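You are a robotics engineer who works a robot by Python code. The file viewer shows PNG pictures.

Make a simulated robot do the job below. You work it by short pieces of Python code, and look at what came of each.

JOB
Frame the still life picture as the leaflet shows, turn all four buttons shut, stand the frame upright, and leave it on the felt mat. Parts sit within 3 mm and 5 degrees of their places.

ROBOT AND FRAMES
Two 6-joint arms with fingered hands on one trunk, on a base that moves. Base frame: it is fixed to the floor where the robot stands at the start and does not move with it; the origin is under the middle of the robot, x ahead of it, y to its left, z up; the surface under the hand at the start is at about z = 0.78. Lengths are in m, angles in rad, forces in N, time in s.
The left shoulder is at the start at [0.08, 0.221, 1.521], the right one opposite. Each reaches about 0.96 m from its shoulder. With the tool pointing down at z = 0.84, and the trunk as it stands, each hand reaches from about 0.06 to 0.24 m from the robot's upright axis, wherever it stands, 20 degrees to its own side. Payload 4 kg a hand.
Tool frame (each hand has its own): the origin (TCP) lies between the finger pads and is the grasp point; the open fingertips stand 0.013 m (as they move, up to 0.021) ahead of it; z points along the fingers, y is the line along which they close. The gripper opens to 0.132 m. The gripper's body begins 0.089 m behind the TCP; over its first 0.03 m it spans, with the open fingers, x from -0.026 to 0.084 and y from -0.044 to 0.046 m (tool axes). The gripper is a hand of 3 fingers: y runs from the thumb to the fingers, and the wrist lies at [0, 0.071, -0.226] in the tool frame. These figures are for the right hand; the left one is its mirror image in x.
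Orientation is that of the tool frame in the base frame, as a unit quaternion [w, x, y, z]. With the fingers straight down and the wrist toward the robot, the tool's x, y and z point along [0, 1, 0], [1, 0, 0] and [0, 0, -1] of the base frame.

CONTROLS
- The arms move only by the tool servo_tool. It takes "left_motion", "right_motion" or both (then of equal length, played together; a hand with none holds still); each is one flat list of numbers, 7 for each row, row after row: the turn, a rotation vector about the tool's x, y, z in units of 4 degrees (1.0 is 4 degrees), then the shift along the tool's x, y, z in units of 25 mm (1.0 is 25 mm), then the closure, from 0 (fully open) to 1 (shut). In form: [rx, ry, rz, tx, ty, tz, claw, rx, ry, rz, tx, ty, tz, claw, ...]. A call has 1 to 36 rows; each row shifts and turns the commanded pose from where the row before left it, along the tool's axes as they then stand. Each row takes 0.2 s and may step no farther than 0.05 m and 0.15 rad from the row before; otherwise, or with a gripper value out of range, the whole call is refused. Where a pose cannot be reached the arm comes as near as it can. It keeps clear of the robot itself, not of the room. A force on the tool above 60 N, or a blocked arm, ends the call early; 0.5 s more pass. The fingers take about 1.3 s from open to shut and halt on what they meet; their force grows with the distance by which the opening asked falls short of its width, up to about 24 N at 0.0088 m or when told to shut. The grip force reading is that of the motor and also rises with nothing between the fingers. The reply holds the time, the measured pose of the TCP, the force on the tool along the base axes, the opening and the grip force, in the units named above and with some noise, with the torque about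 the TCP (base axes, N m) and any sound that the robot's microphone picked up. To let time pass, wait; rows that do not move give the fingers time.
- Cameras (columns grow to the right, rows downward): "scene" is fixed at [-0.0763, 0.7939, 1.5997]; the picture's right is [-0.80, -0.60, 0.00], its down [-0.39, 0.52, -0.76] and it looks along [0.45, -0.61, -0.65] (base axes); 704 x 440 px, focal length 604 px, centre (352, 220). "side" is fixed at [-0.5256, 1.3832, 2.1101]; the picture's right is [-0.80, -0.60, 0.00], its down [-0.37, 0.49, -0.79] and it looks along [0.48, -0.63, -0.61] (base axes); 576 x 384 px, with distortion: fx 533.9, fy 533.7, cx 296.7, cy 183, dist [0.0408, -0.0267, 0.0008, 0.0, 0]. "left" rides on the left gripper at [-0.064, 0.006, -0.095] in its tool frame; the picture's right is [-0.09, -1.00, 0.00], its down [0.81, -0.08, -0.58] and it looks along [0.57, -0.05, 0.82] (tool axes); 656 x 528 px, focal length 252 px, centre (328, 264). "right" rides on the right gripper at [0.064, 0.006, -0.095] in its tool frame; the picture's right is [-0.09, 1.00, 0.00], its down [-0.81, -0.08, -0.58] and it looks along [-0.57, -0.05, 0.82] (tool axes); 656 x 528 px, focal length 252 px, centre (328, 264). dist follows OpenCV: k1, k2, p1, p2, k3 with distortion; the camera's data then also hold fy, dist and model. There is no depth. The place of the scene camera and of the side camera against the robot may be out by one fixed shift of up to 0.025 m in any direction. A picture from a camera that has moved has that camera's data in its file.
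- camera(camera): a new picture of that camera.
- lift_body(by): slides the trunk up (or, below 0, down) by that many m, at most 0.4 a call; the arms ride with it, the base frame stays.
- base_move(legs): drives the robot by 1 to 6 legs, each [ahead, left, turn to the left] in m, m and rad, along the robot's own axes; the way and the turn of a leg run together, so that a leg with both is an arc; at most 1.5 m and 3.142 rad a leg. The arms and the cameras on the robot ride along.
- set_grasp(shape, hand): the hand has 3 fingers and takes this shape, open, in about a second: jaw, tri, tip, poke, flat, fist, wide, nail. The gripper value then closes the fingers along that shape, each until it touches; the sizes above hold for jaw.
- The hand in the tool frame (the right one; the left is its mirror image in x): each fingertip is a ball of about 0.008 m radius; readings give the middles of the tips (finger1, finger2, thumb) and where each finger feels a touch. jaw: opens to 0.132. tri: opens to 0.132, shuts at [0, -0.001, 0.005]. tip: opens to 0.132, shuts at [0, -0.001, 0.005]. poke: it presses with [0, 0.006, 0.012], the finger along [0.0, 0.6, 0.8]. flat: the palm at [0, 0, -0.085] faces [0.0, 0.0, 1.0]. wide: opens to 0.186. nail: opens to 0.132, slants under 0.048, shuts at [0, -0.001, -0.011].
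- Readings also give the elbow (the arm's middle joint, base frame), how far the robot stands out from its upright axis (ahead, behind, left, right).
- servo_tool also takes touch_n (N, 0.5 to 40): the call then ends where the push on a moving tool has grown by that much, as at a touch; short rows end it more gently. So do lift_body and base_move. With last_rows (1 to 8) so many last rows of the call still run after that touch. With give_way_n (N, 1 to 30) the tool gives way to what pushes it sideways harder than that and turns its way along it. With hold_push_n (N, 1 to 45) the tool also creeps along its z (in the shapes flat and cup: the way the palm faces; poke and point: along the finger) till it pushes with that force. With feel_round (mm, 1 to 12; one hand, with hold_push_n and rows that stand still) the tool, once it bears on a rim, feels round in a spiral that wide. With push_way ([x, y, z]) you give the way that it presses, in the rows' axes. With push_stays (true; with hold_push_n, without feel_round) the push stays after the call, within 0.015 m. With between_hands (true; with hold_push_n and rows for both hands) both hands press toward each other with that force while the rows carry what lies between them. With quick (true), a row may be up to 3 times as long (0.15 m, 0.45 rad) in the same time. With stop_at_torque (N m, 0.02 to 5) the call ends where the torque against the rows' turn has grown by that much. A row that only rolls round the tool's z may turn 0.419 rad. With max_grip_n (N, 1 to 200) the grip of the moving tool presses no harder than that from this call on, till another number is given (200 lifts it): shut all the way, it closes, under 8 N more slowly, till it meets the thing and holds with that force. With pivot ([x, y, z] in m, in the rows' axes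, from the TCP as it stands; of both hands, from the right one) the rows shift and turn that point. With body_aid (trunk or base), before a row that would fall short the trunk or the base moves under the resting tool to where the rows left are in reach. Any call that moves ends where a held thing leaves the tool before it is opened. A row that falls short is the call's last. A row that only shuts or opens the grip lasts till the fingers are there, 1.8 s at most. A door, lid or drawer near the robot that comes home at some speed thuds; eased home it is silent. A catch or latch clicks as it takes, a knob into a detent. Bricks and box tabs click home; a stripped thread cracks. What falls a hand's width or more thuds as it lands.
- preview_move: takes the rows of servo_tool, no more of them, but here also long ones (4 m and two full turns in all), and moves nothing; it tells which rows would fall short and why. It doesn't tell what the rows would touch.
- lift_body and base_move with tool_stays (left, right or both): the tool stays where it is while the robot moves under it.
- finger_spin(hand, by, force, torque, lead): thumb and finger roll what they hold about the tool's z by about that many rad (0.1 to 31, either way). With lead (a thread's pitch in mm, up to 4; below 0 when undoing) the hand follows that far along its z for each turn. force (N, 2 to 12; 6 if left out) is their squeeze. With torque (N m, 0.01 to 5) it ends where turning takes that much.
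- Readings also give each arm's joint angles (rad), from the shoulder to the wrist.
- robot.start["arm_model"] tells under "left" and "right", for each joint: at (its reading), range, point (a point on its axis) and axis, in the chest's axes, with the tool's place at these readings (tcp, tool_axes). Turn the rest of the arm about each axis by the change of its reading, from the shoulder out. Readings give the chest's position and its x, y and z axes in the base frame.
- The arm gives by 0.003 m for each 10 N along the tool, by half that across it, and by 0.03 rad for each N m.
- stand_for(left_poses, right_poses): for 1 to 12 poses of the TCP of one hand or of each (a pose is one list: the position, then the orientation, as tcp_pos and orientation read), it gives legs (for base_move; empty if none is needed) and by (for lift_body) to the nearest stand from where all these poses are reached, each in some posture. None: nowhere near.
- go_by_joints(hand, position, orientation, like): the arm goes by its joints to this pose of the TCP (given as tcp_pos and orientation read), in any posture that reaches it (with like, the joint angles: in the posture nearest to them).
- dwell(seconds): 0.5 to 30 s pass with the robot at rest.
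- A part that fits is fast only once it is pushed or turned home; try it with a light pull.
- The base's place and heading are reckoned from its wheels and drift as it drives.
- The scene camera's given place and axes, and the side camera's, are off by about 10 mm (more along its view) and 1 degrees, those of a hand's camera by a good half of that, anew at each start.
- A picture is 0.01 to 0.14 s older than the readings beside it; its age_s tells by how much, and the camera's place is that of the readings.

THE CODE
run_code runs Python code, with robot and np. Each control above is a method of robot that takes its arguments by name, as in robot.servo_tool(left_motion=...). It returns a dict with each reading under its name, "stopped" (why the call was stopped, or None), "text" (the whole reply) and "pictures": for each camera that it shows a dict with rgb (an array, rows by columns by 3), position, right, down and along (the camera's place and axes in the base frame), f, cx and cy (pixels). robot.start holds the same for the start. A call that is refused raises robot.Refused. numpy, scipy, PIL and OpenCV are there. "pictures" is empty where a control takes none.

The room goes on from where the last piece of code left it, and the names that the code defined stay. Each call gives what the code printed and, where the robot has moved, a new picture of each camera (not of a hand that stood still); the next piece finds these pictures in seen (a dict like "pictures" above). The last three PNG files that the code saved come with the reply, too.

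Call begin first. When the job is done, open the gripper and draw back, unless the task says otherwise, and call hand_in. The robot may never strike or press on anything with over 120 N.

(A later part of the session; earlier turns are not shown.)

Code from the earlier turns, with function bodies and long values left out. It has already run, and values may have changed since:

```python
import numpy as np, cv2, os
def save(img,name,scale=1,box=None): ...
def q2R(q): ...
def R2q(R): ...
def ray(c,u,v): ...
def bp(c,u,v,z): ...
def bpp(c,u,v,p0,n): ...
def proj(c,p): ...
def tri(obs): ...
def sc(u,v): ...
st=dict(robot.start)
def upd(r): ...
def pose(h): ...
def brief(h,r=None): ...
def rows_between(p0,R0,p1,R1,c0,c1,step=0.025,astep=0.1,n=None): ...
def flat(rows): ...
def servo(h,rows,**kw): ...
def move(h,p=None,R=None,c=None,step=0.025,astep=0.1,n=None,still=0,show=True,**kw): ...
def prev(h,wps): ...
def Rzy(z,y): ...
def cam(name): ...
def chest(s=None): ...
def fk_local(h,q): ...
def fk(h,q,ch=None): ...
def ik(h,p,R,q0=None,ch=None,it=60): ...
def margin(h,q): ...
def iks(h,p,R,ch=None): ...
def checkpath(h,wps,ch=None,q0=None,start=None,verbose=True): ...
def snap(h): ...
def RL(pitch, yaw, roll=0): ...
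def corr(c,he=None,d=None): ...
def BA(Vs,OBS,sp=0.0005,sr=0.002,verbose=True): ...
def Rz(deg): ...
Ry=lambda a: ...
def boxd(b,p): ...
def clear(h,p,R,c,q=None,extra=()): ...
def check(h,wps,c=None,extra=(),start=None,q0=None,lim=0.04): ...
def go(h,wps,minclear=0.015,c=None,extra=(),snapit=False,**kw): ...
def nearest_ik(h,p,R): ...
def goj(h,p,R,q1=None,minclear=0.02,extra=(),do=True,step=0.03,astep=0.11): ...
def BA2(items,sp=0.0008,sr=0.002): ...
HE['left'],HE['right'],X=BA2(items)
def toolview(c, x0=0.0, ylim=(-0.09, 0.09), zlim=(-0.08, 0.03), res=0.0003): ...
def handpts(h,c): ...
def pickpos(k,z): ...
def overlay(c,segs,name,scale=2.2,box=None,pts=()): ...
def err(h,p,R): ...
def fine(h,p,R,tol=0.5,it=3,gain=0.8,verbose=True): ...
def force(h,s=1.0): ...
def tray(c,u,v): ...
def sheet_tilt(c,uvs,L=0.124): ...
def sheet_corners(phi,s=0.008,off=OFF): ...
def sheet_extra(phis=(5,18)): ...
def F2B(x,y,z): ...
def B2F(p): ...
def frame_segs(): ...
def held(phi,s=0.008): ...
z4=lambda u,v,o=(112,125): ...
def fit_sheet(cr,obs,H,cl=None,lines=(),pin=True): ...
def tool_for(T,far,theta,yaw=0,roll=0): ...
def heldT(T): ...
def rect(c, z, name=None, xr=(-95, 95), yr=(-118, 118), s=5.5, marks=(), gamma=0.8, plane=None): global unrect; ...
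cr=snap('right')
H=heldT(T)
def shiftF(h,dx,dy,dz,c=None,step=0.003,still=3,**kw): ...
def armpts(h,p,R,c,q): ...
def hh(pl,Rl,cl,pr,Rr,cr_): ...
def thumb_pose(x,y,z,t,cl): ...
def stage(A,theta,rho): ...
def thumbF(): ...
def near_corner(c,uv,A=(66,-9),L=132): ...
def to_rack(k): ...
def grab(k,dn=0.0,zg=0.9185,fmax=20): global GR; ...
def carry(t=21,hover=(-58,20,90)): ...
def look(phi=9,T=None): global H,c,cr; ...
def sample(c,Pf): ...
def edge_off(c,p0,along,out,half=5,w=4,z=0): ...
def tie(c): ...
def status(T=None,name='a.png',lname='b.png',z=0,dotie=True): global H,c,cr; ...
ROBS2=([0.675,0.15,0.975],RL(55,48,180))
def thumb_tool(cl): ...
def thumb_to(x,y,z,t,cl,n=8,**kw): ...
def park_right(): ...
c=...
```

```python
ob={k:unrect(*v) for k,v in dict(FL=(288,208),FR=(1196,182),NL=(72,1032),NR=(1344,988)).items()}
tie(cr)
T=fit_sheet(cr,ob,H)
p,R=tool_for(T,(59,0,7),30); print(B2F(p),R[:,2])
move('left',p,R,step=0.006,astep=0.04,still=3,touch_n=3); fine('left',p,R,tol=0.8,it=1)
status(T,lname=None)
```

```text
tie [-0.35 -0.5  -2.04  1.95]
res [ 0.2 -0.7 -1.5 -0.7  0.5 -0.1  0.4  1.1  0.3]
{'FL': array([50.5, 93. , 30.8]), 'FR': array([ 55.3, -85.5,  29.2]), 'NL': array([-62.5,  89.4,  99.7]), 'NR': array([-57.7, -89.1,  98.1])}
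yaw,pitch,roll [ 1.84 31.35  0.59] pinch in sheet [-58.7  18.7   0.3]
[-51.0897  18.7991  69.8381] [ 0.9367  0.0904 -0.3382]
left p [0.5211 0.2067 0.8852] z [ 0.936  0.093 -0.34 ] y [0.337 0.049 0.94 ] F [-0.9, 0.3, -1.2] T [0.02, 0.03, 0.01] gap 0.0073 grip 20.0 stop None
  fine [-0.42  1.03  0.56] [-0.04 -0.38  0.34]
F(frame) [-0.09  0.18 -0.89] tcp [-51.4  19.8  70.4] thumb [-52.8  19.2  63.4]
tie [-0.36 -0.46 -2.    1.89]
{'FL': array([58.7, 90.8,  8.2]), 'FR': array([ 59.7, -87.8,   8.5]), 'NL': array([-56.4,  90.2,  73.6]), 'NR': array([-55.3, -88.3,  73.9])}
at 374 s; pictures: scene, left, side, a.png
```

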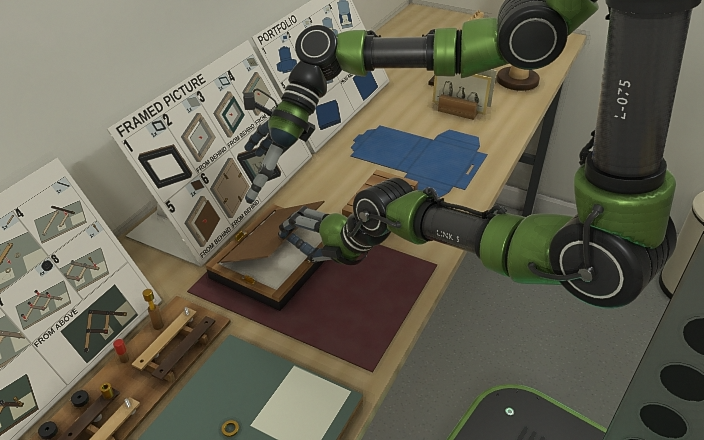

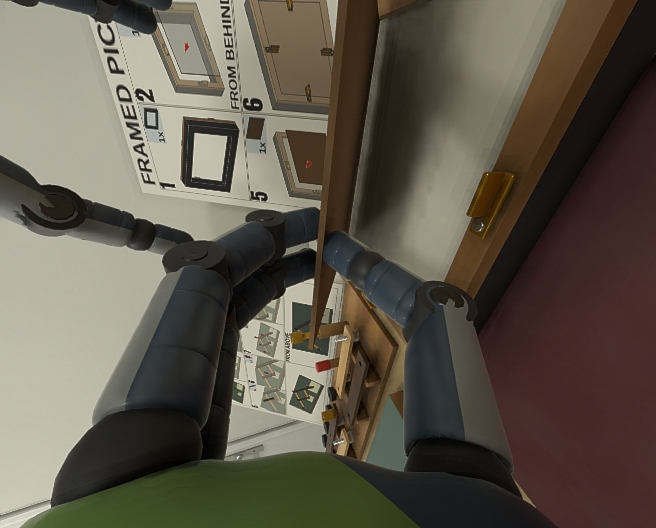

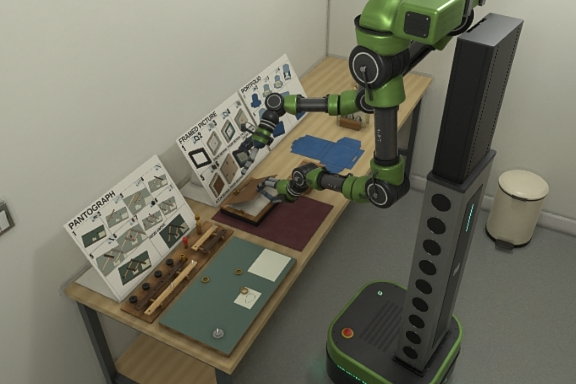

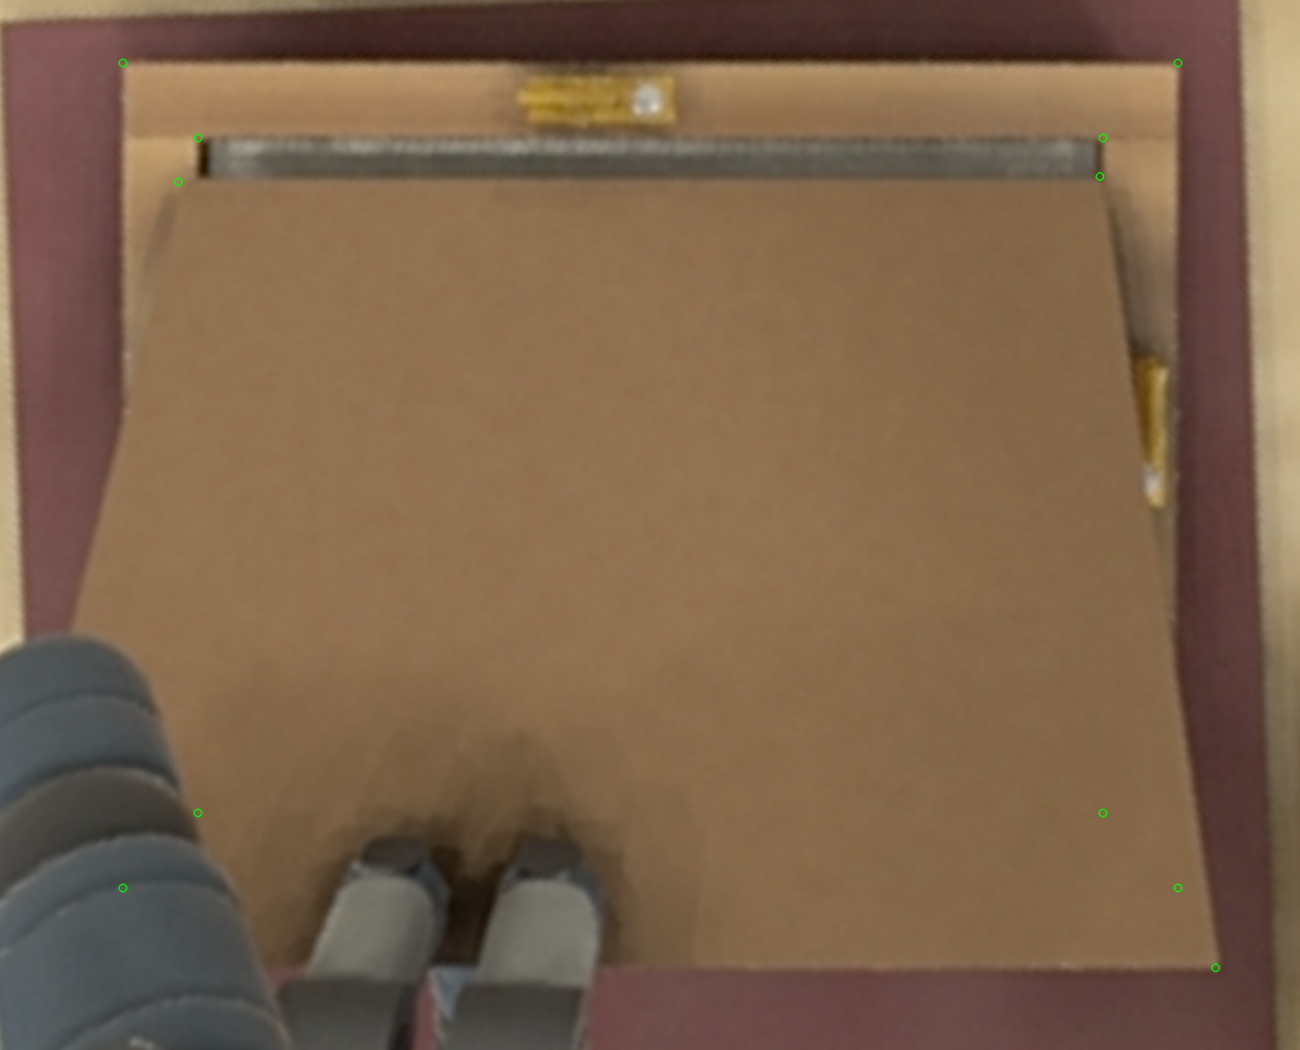

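```python
r=shiftF('left',0,-0.6,-13); print(r['stopped'])
status(T)
rect(cr,0,'c.png',xr=(35,90),yr=(-110,110),s=6.5,gamma=1.0)
```

```text
None
F(frame) [-0.32  0.12 -0.03] tcp [-52.9  18.4  56.3] thumb [-53.3  19.2  48.5]
tie [-0.35 -0.48 -2.12  1.9 ]
{'FL': array([57. , 89.7, -5.9]), 'FR': array([ 57.9, -88.9,  -6.7]), 'NL': array([-57.8,  88.8,  60. ]), 'NR': array([-56.9, -89.8,  59.2])}
at 376 s; pictures: scene, left, side, a.png, b.png, c.png
```

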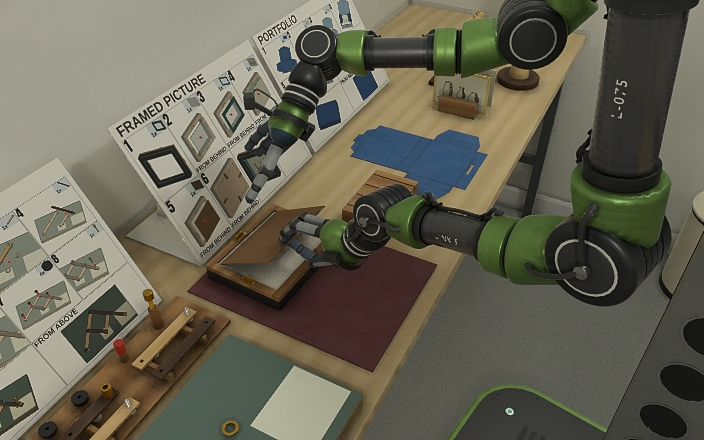

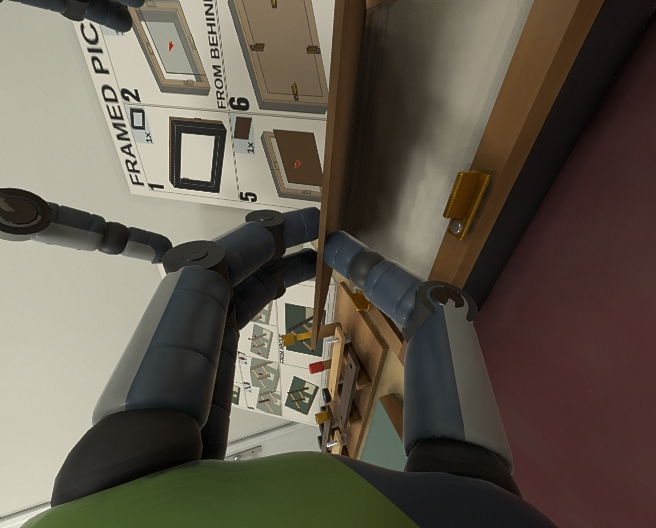

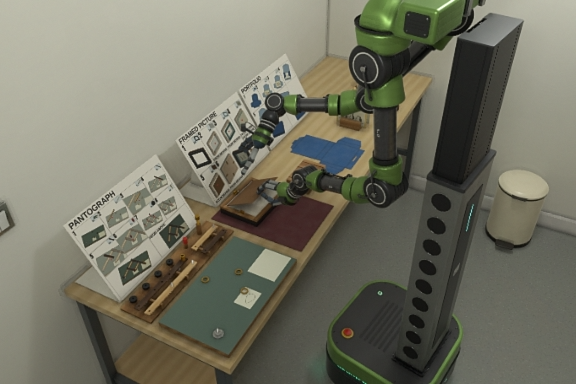

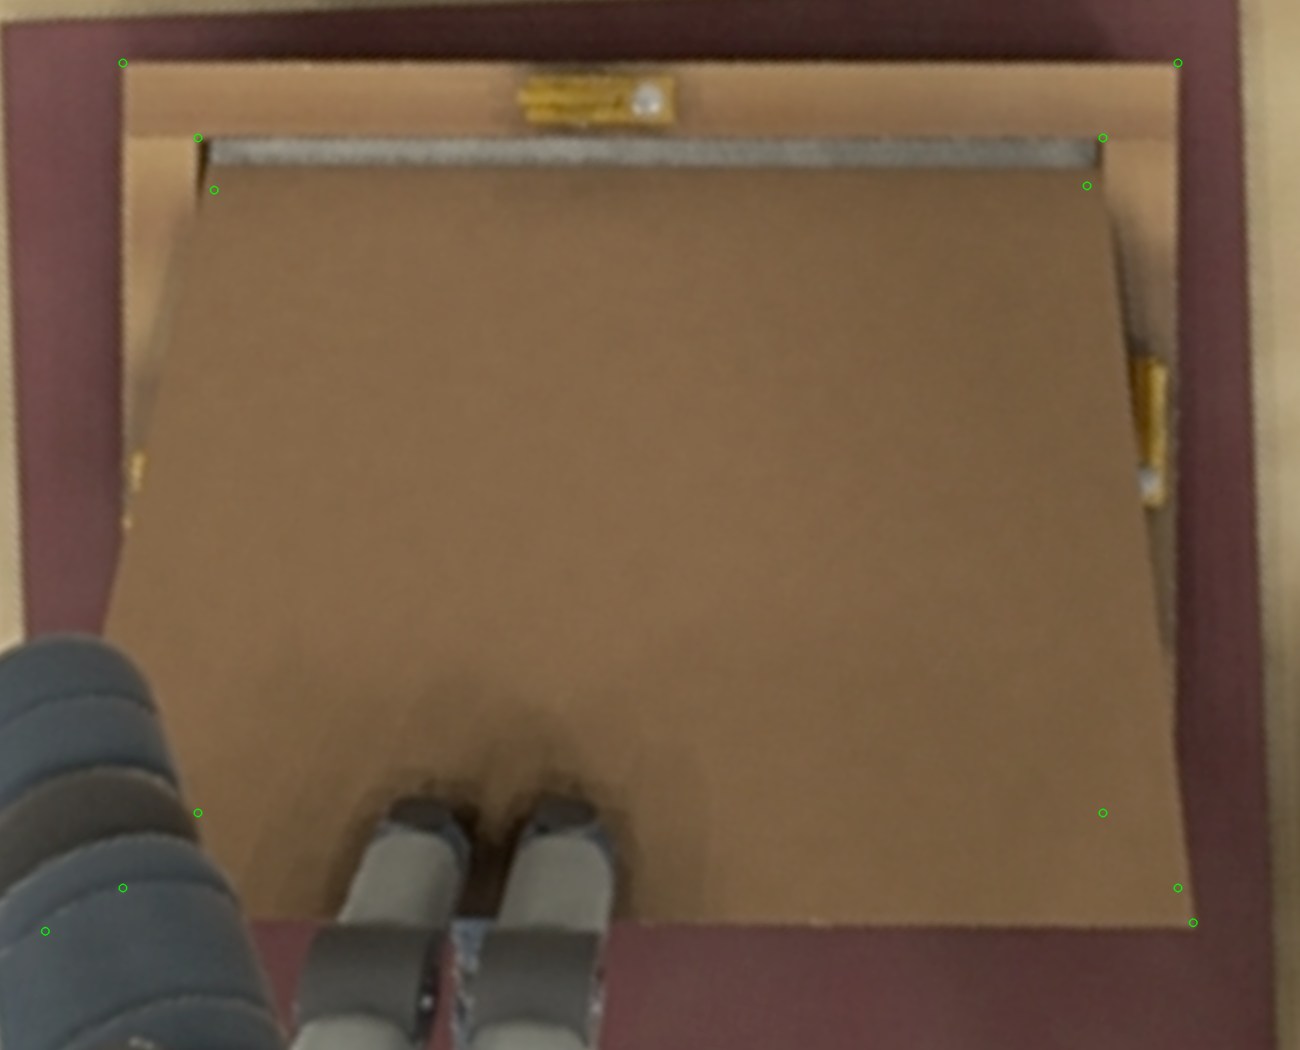

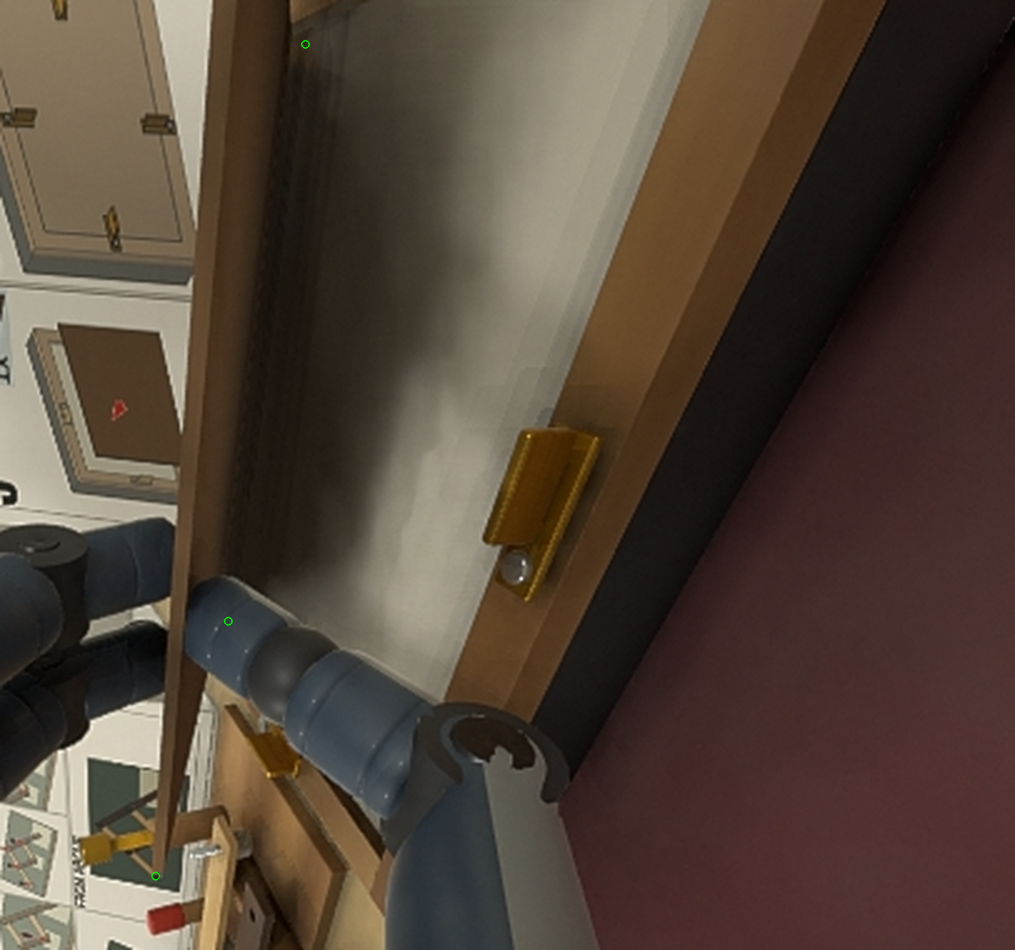

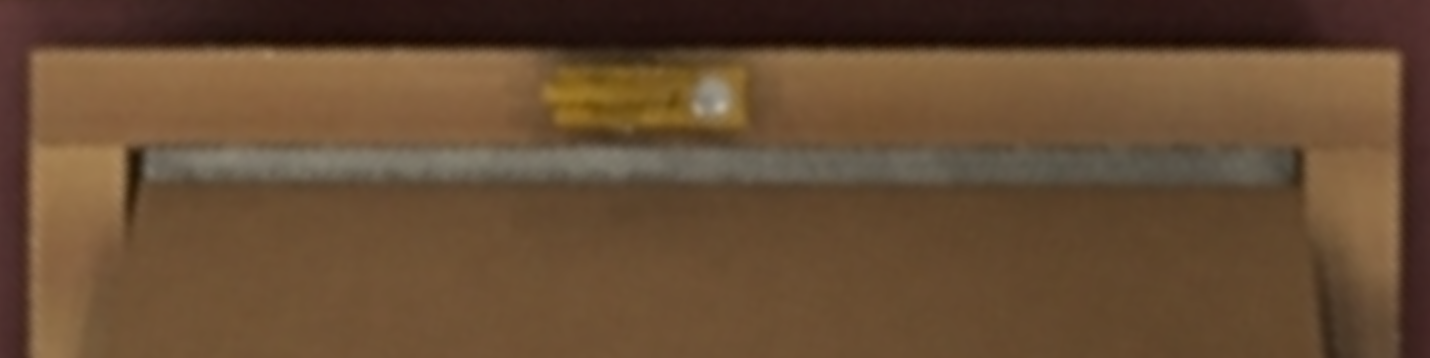

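```python
r=shiftF('left',4.6,1.0,-1,step=0.0015); print(r['stopped'])
status(T,lname=None)
rect(cr,0,'c.png',xr=(35,90),yr=(-110,110),s=6.5,gamma=1.0)
```

```text
None
F(frame) [-0.19 -0.24  0.18] tcp [-48.9  20.1  55.5] thumb [-49.4  20.9  47.7]
tie [-0.36 -0.45 -2.11  1.95]
{'FL': array([61.1, 91. , -6.9]), 'FR': array([ 61.5, -87.6,  -7.5]), 'NL': array([-53.6,  90.5,  59.1]), 'NR': array([-53.3, -88.1,  58.5])}
at 379 s; pictures: scene, left, side, a.png, c.png
```

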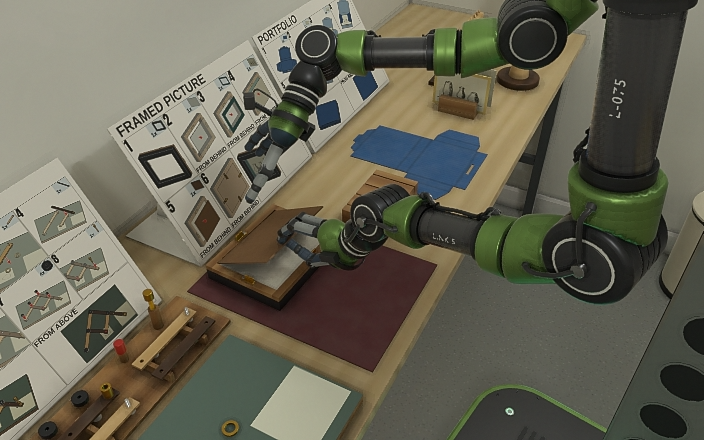

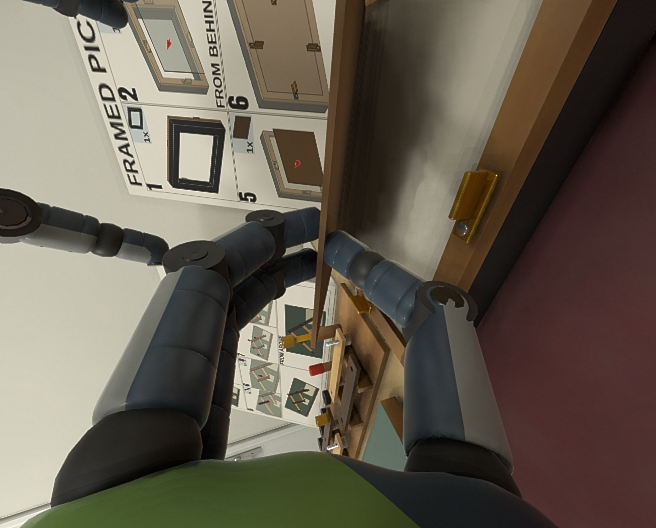

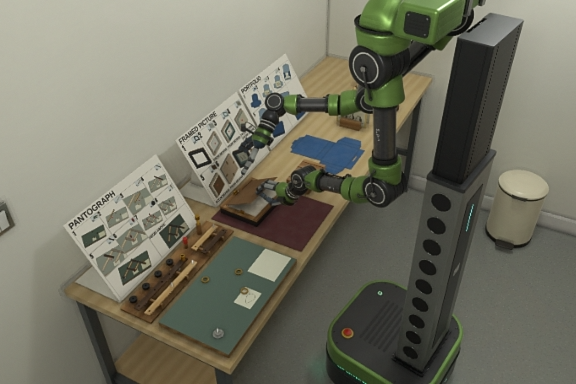

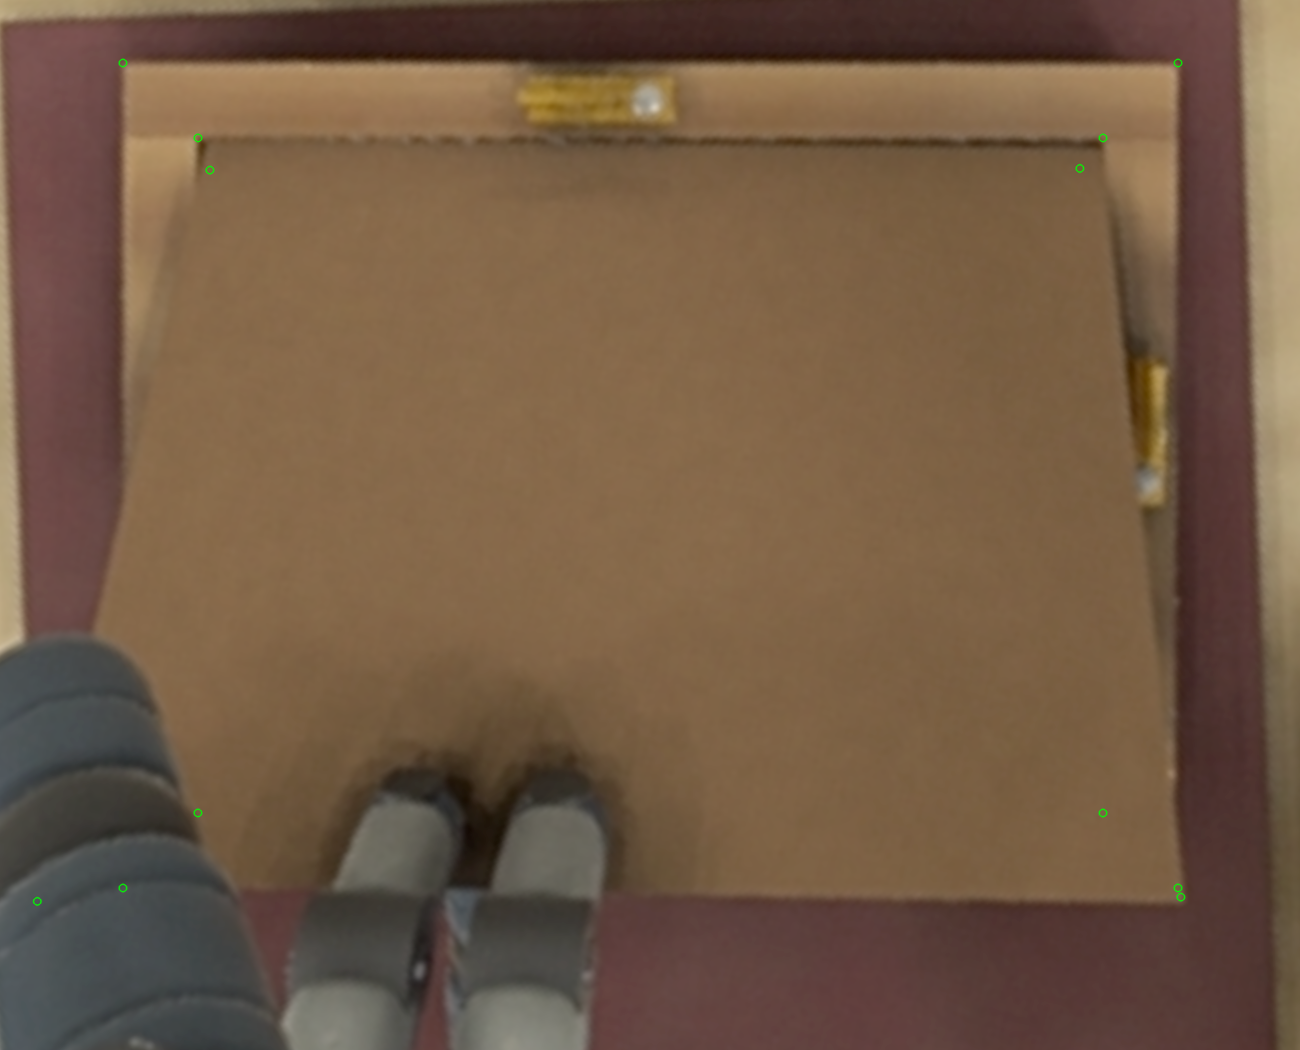

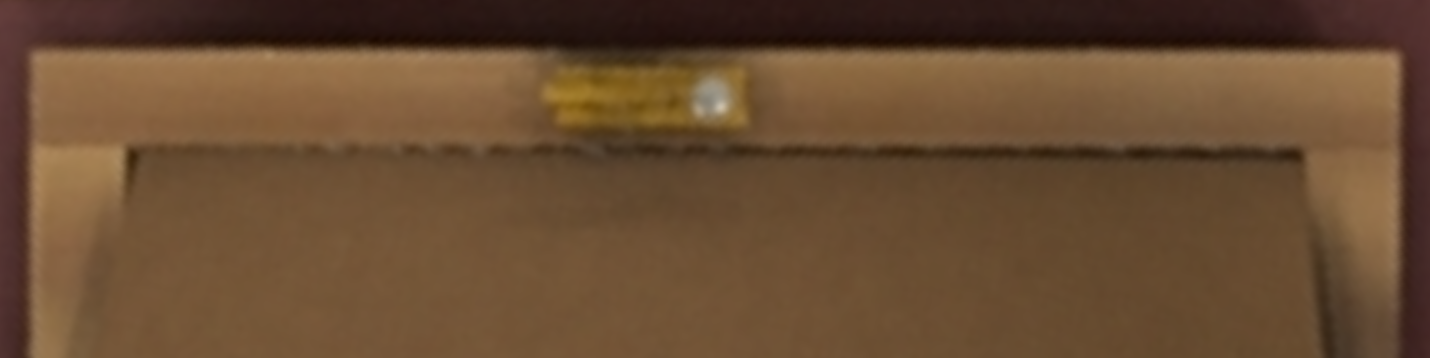

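```python
go('right',[ROBS2])
status(None,name='a.png',lname=None)
im=(255*(c['rgb'][0:70,325:425]/255.)**0.55).astype(np.uint8); cc=corr(c)
print([proj(cc,F2B(*x)).round(1) for x in ((66,-90.5,0),(66,-90.5,-3.3),(40,-90.5,0),(40,-90.5,-3.3))])
save(im,'b.png',10)
```

```text
to [0.675 0.15  0.975] q [-0.38  0.75  0.6   0.92 -1.32  0.65] mg 0.56 err 0.0001 jump 0.11 
right p [0.6755 0.1505 0.9759] z [ 0.38   0.43  -0.819] y [ 0.744 -0.668 -0.005] F [0.5, -0.2, -0.8] T [-0.03, 0.0, -0.03] gap 0.1317 grip 0.1 stop None
F(frame) [-0.06 -0.06 -0.07] tcp [-48.8  20.   55.4] thumb [-49.3  20.9  47.6]
tie [ 0.47  0.6  -0.51 -0.15]
[array([359. ,   9.7]), array([363.5,  10.7]), array([378.1,  -0.3]), array([383. ,   0.9])]
at 381 s; pictures: scene, right, side, a.png, b.png
```

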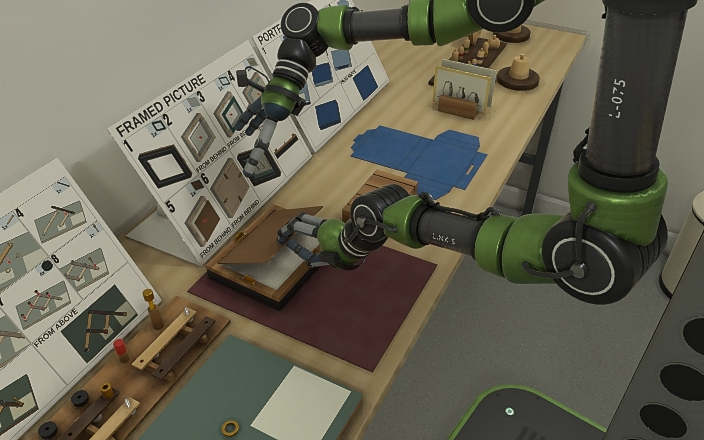

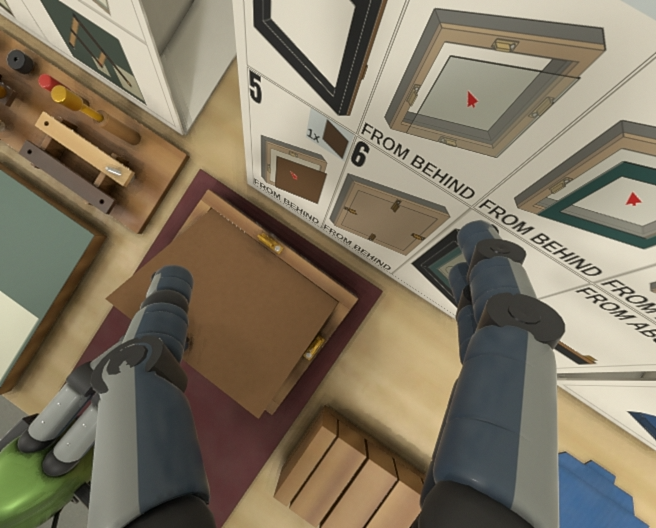

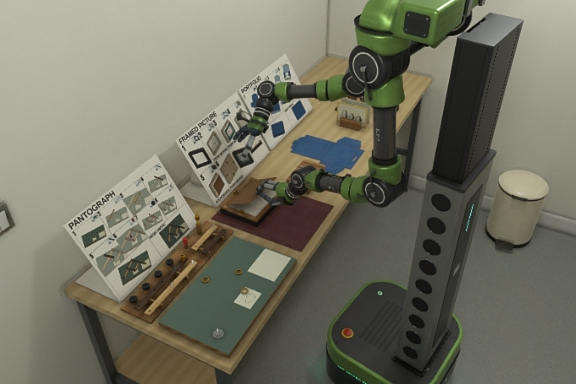

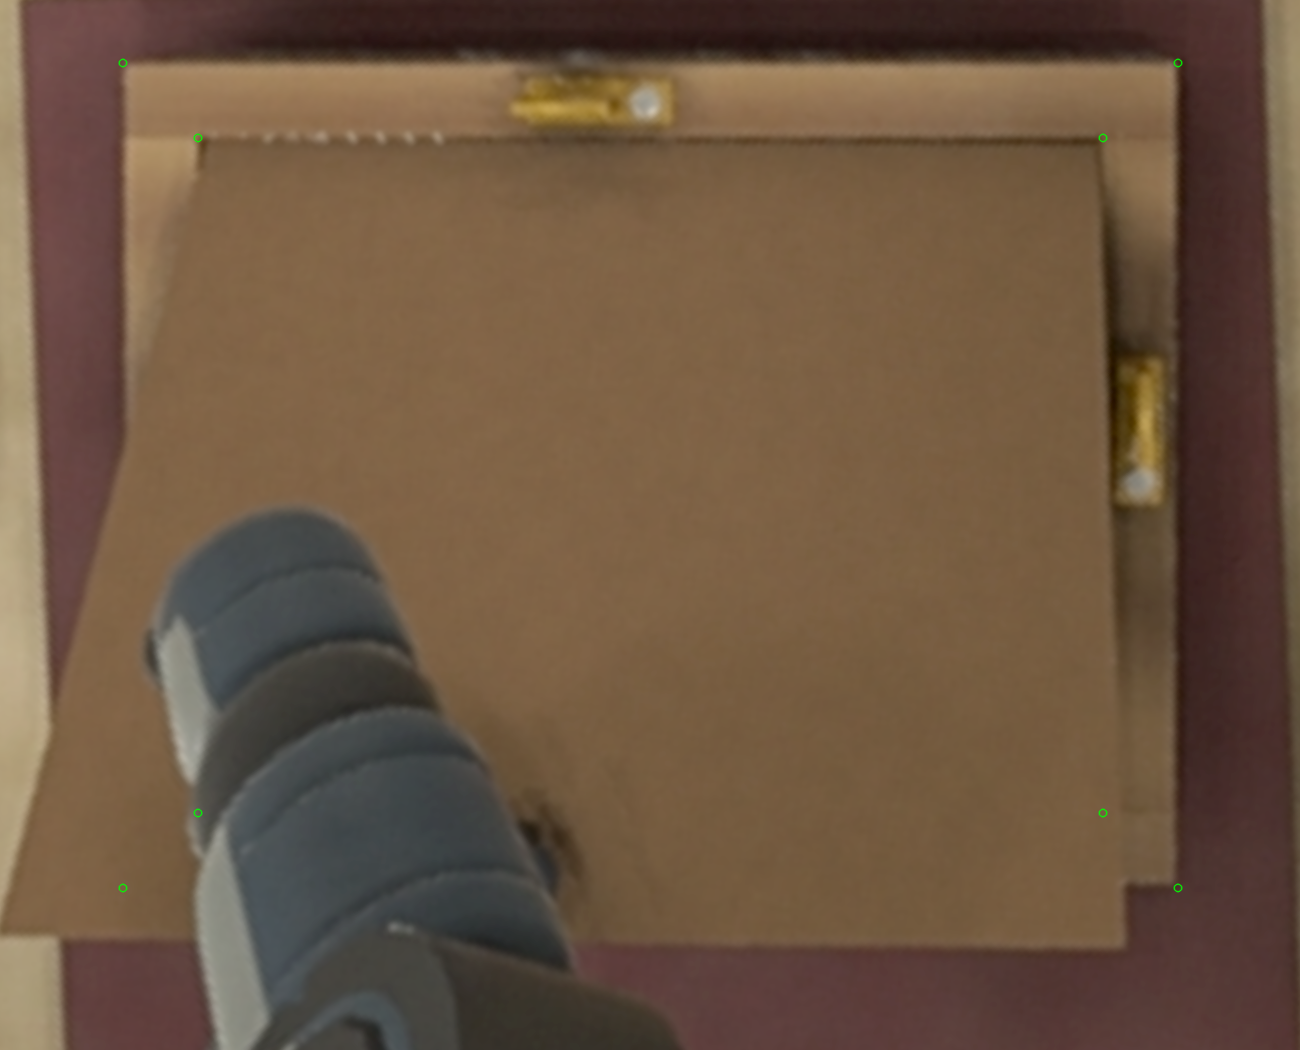

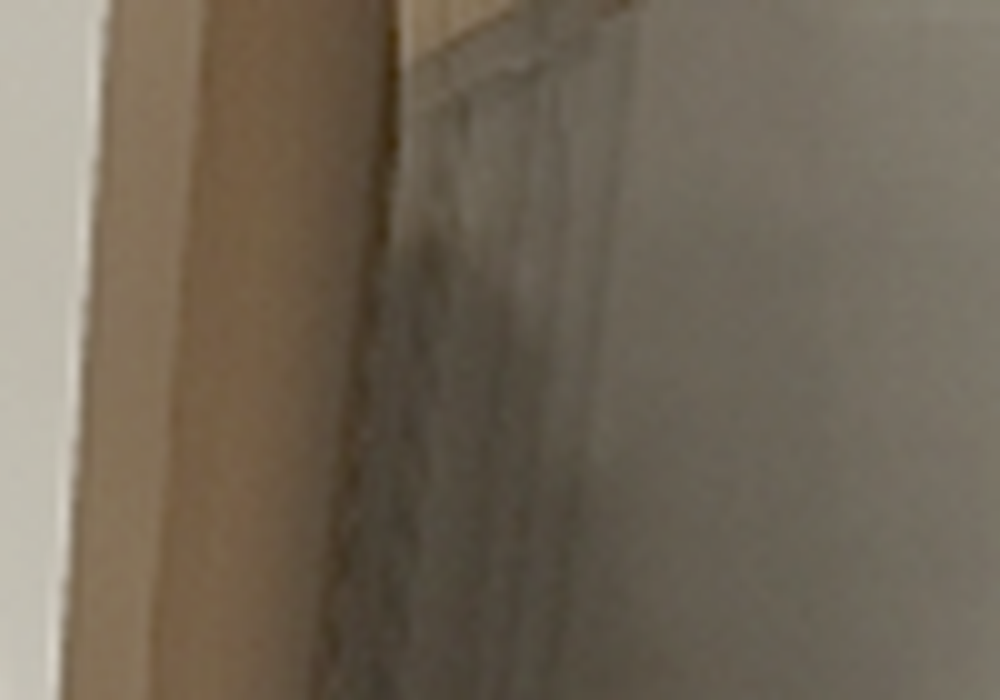

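```python
r=move('left',c=0.9,n=1,still=4); A=(66,-3); tf=thumbF(); rho=np.hypot(tf[0]-A[0],tf[2]-A[1]); print(tf,rho)
y0=tf[1]-1.0
x,z=stage(A,21,rho+3.2); thumb_to(x,y0,z,30,0.84,n=10)
x,z=stage(A,15.5,rho+7); thumb_to(x,y0,z,43,0.74,n=10)
status(None)
```

```text
left p [0.5235 0.2108 0.872 ] z [ 0.937  0.095 -0.338] y [0.335 0.039 0.941] F [0.2, 0.3, 0.2] T [-0.02, 0.01, 0.01] gap 0.0111 grip 0.1 stop None
[-50.386   19.6347  44.3713] 125.65718071075794
thumb [-56.   18.4  36.3] want [-56.9  18.6  35.6] rho 128.2 None
thumb [-64.2  19.   24.5] want [-63.7  18.6  24.7] rho 133.0 None
F(frame) [-0.11  0.11 -0.42] tcp [-49.4  18.9  47.5] thumb [-64.2  19.   24.5]
tie [ 0.52  0.43 -0.55 -0.15]
at 389 s; pictures: scene, left, side, a.png, b.png
```

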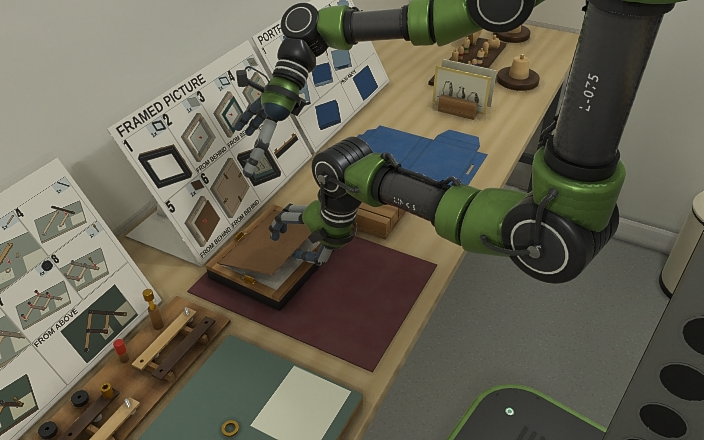

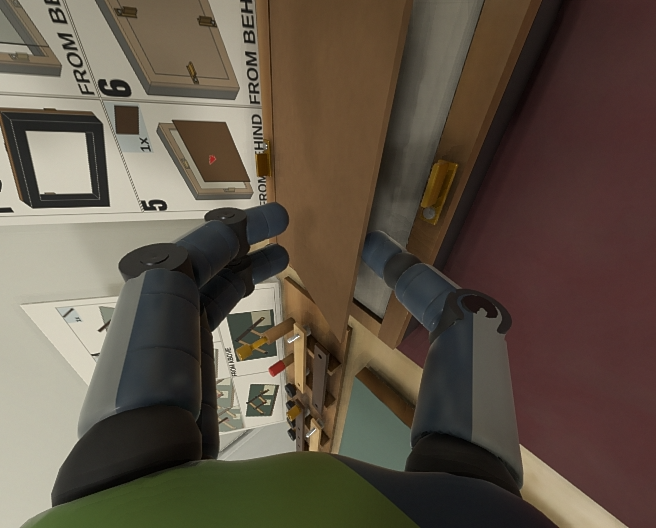

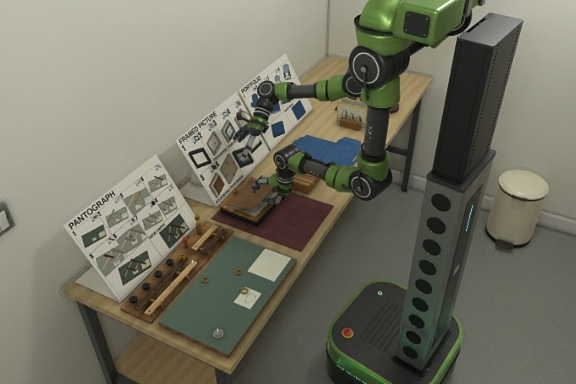

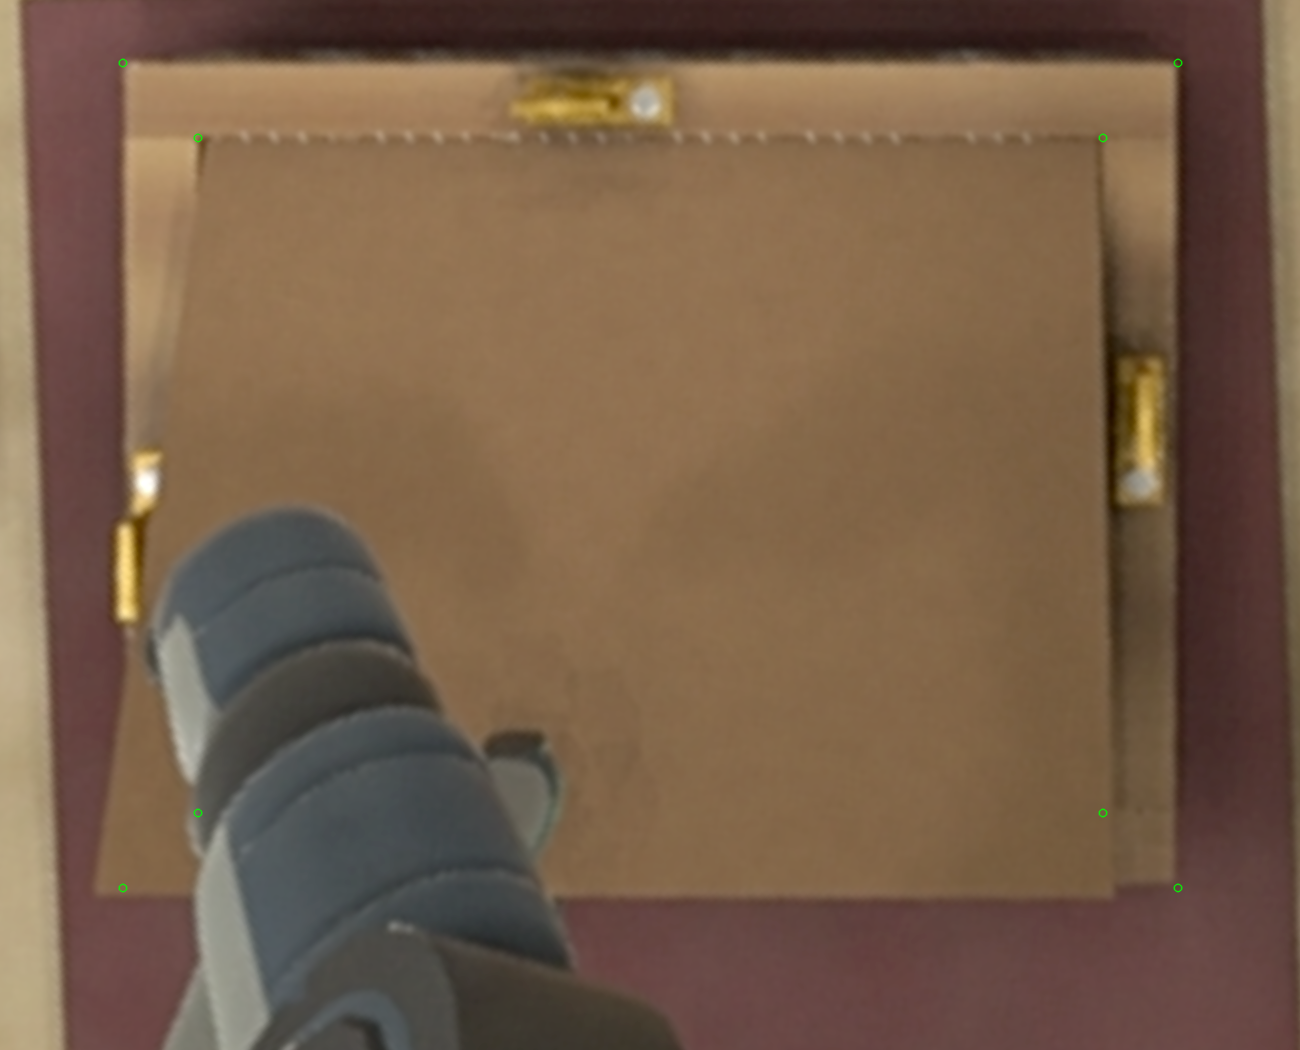

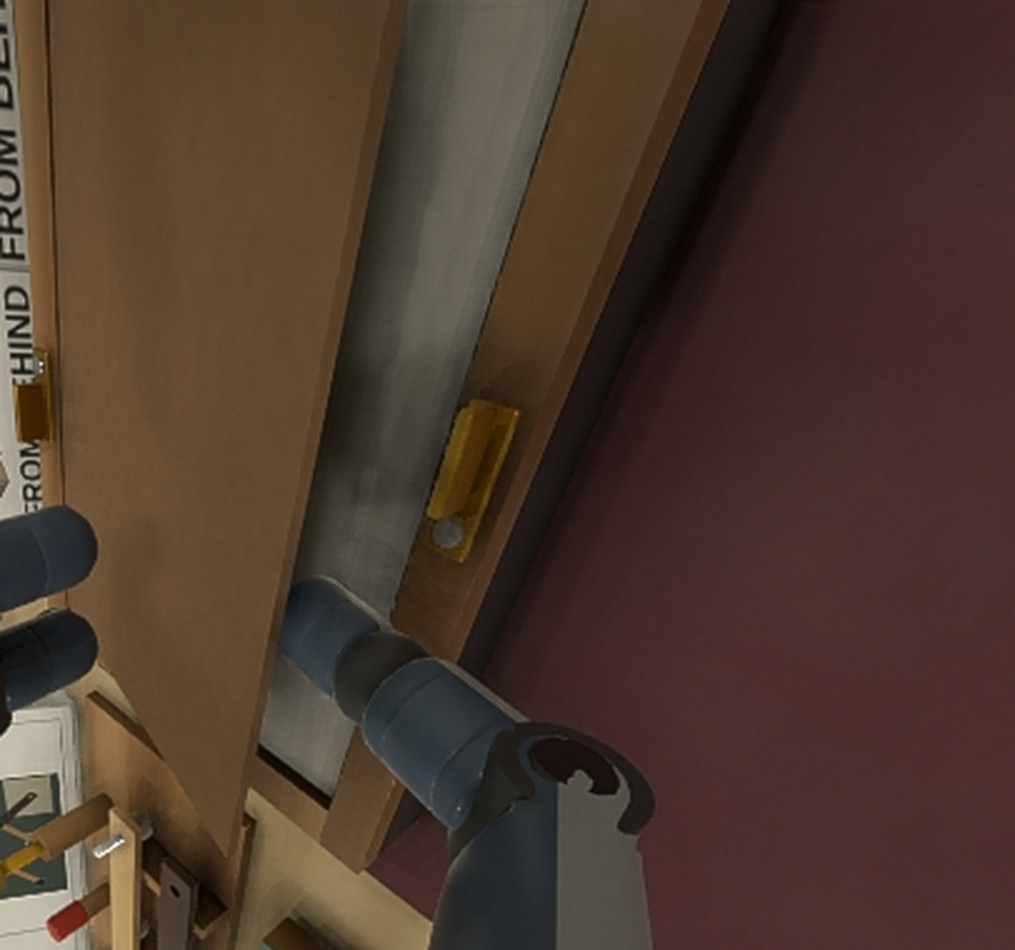

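```python
thumb_to(-69,18.8,12,55,0.62,n=12)
r=shiftF('left',-10,0,0,step=0.001); print(thumbF())
status(None)
```

```text
thumb [-66.5  19.7  10. ] want [-69.   18.8  12. ] rho 133.1 None
[-77.0929  18.0423  11.9295]
F(frame) [-0.14  0.11 -0.14] tcp [-50.7  18.6  35.7] thumb [-77.1  18.1  11.9]
tie [ 0.52  0.44 -0.51 -0.14]
at 396 s; pictures: scene, left, side, a.png, b.png
```

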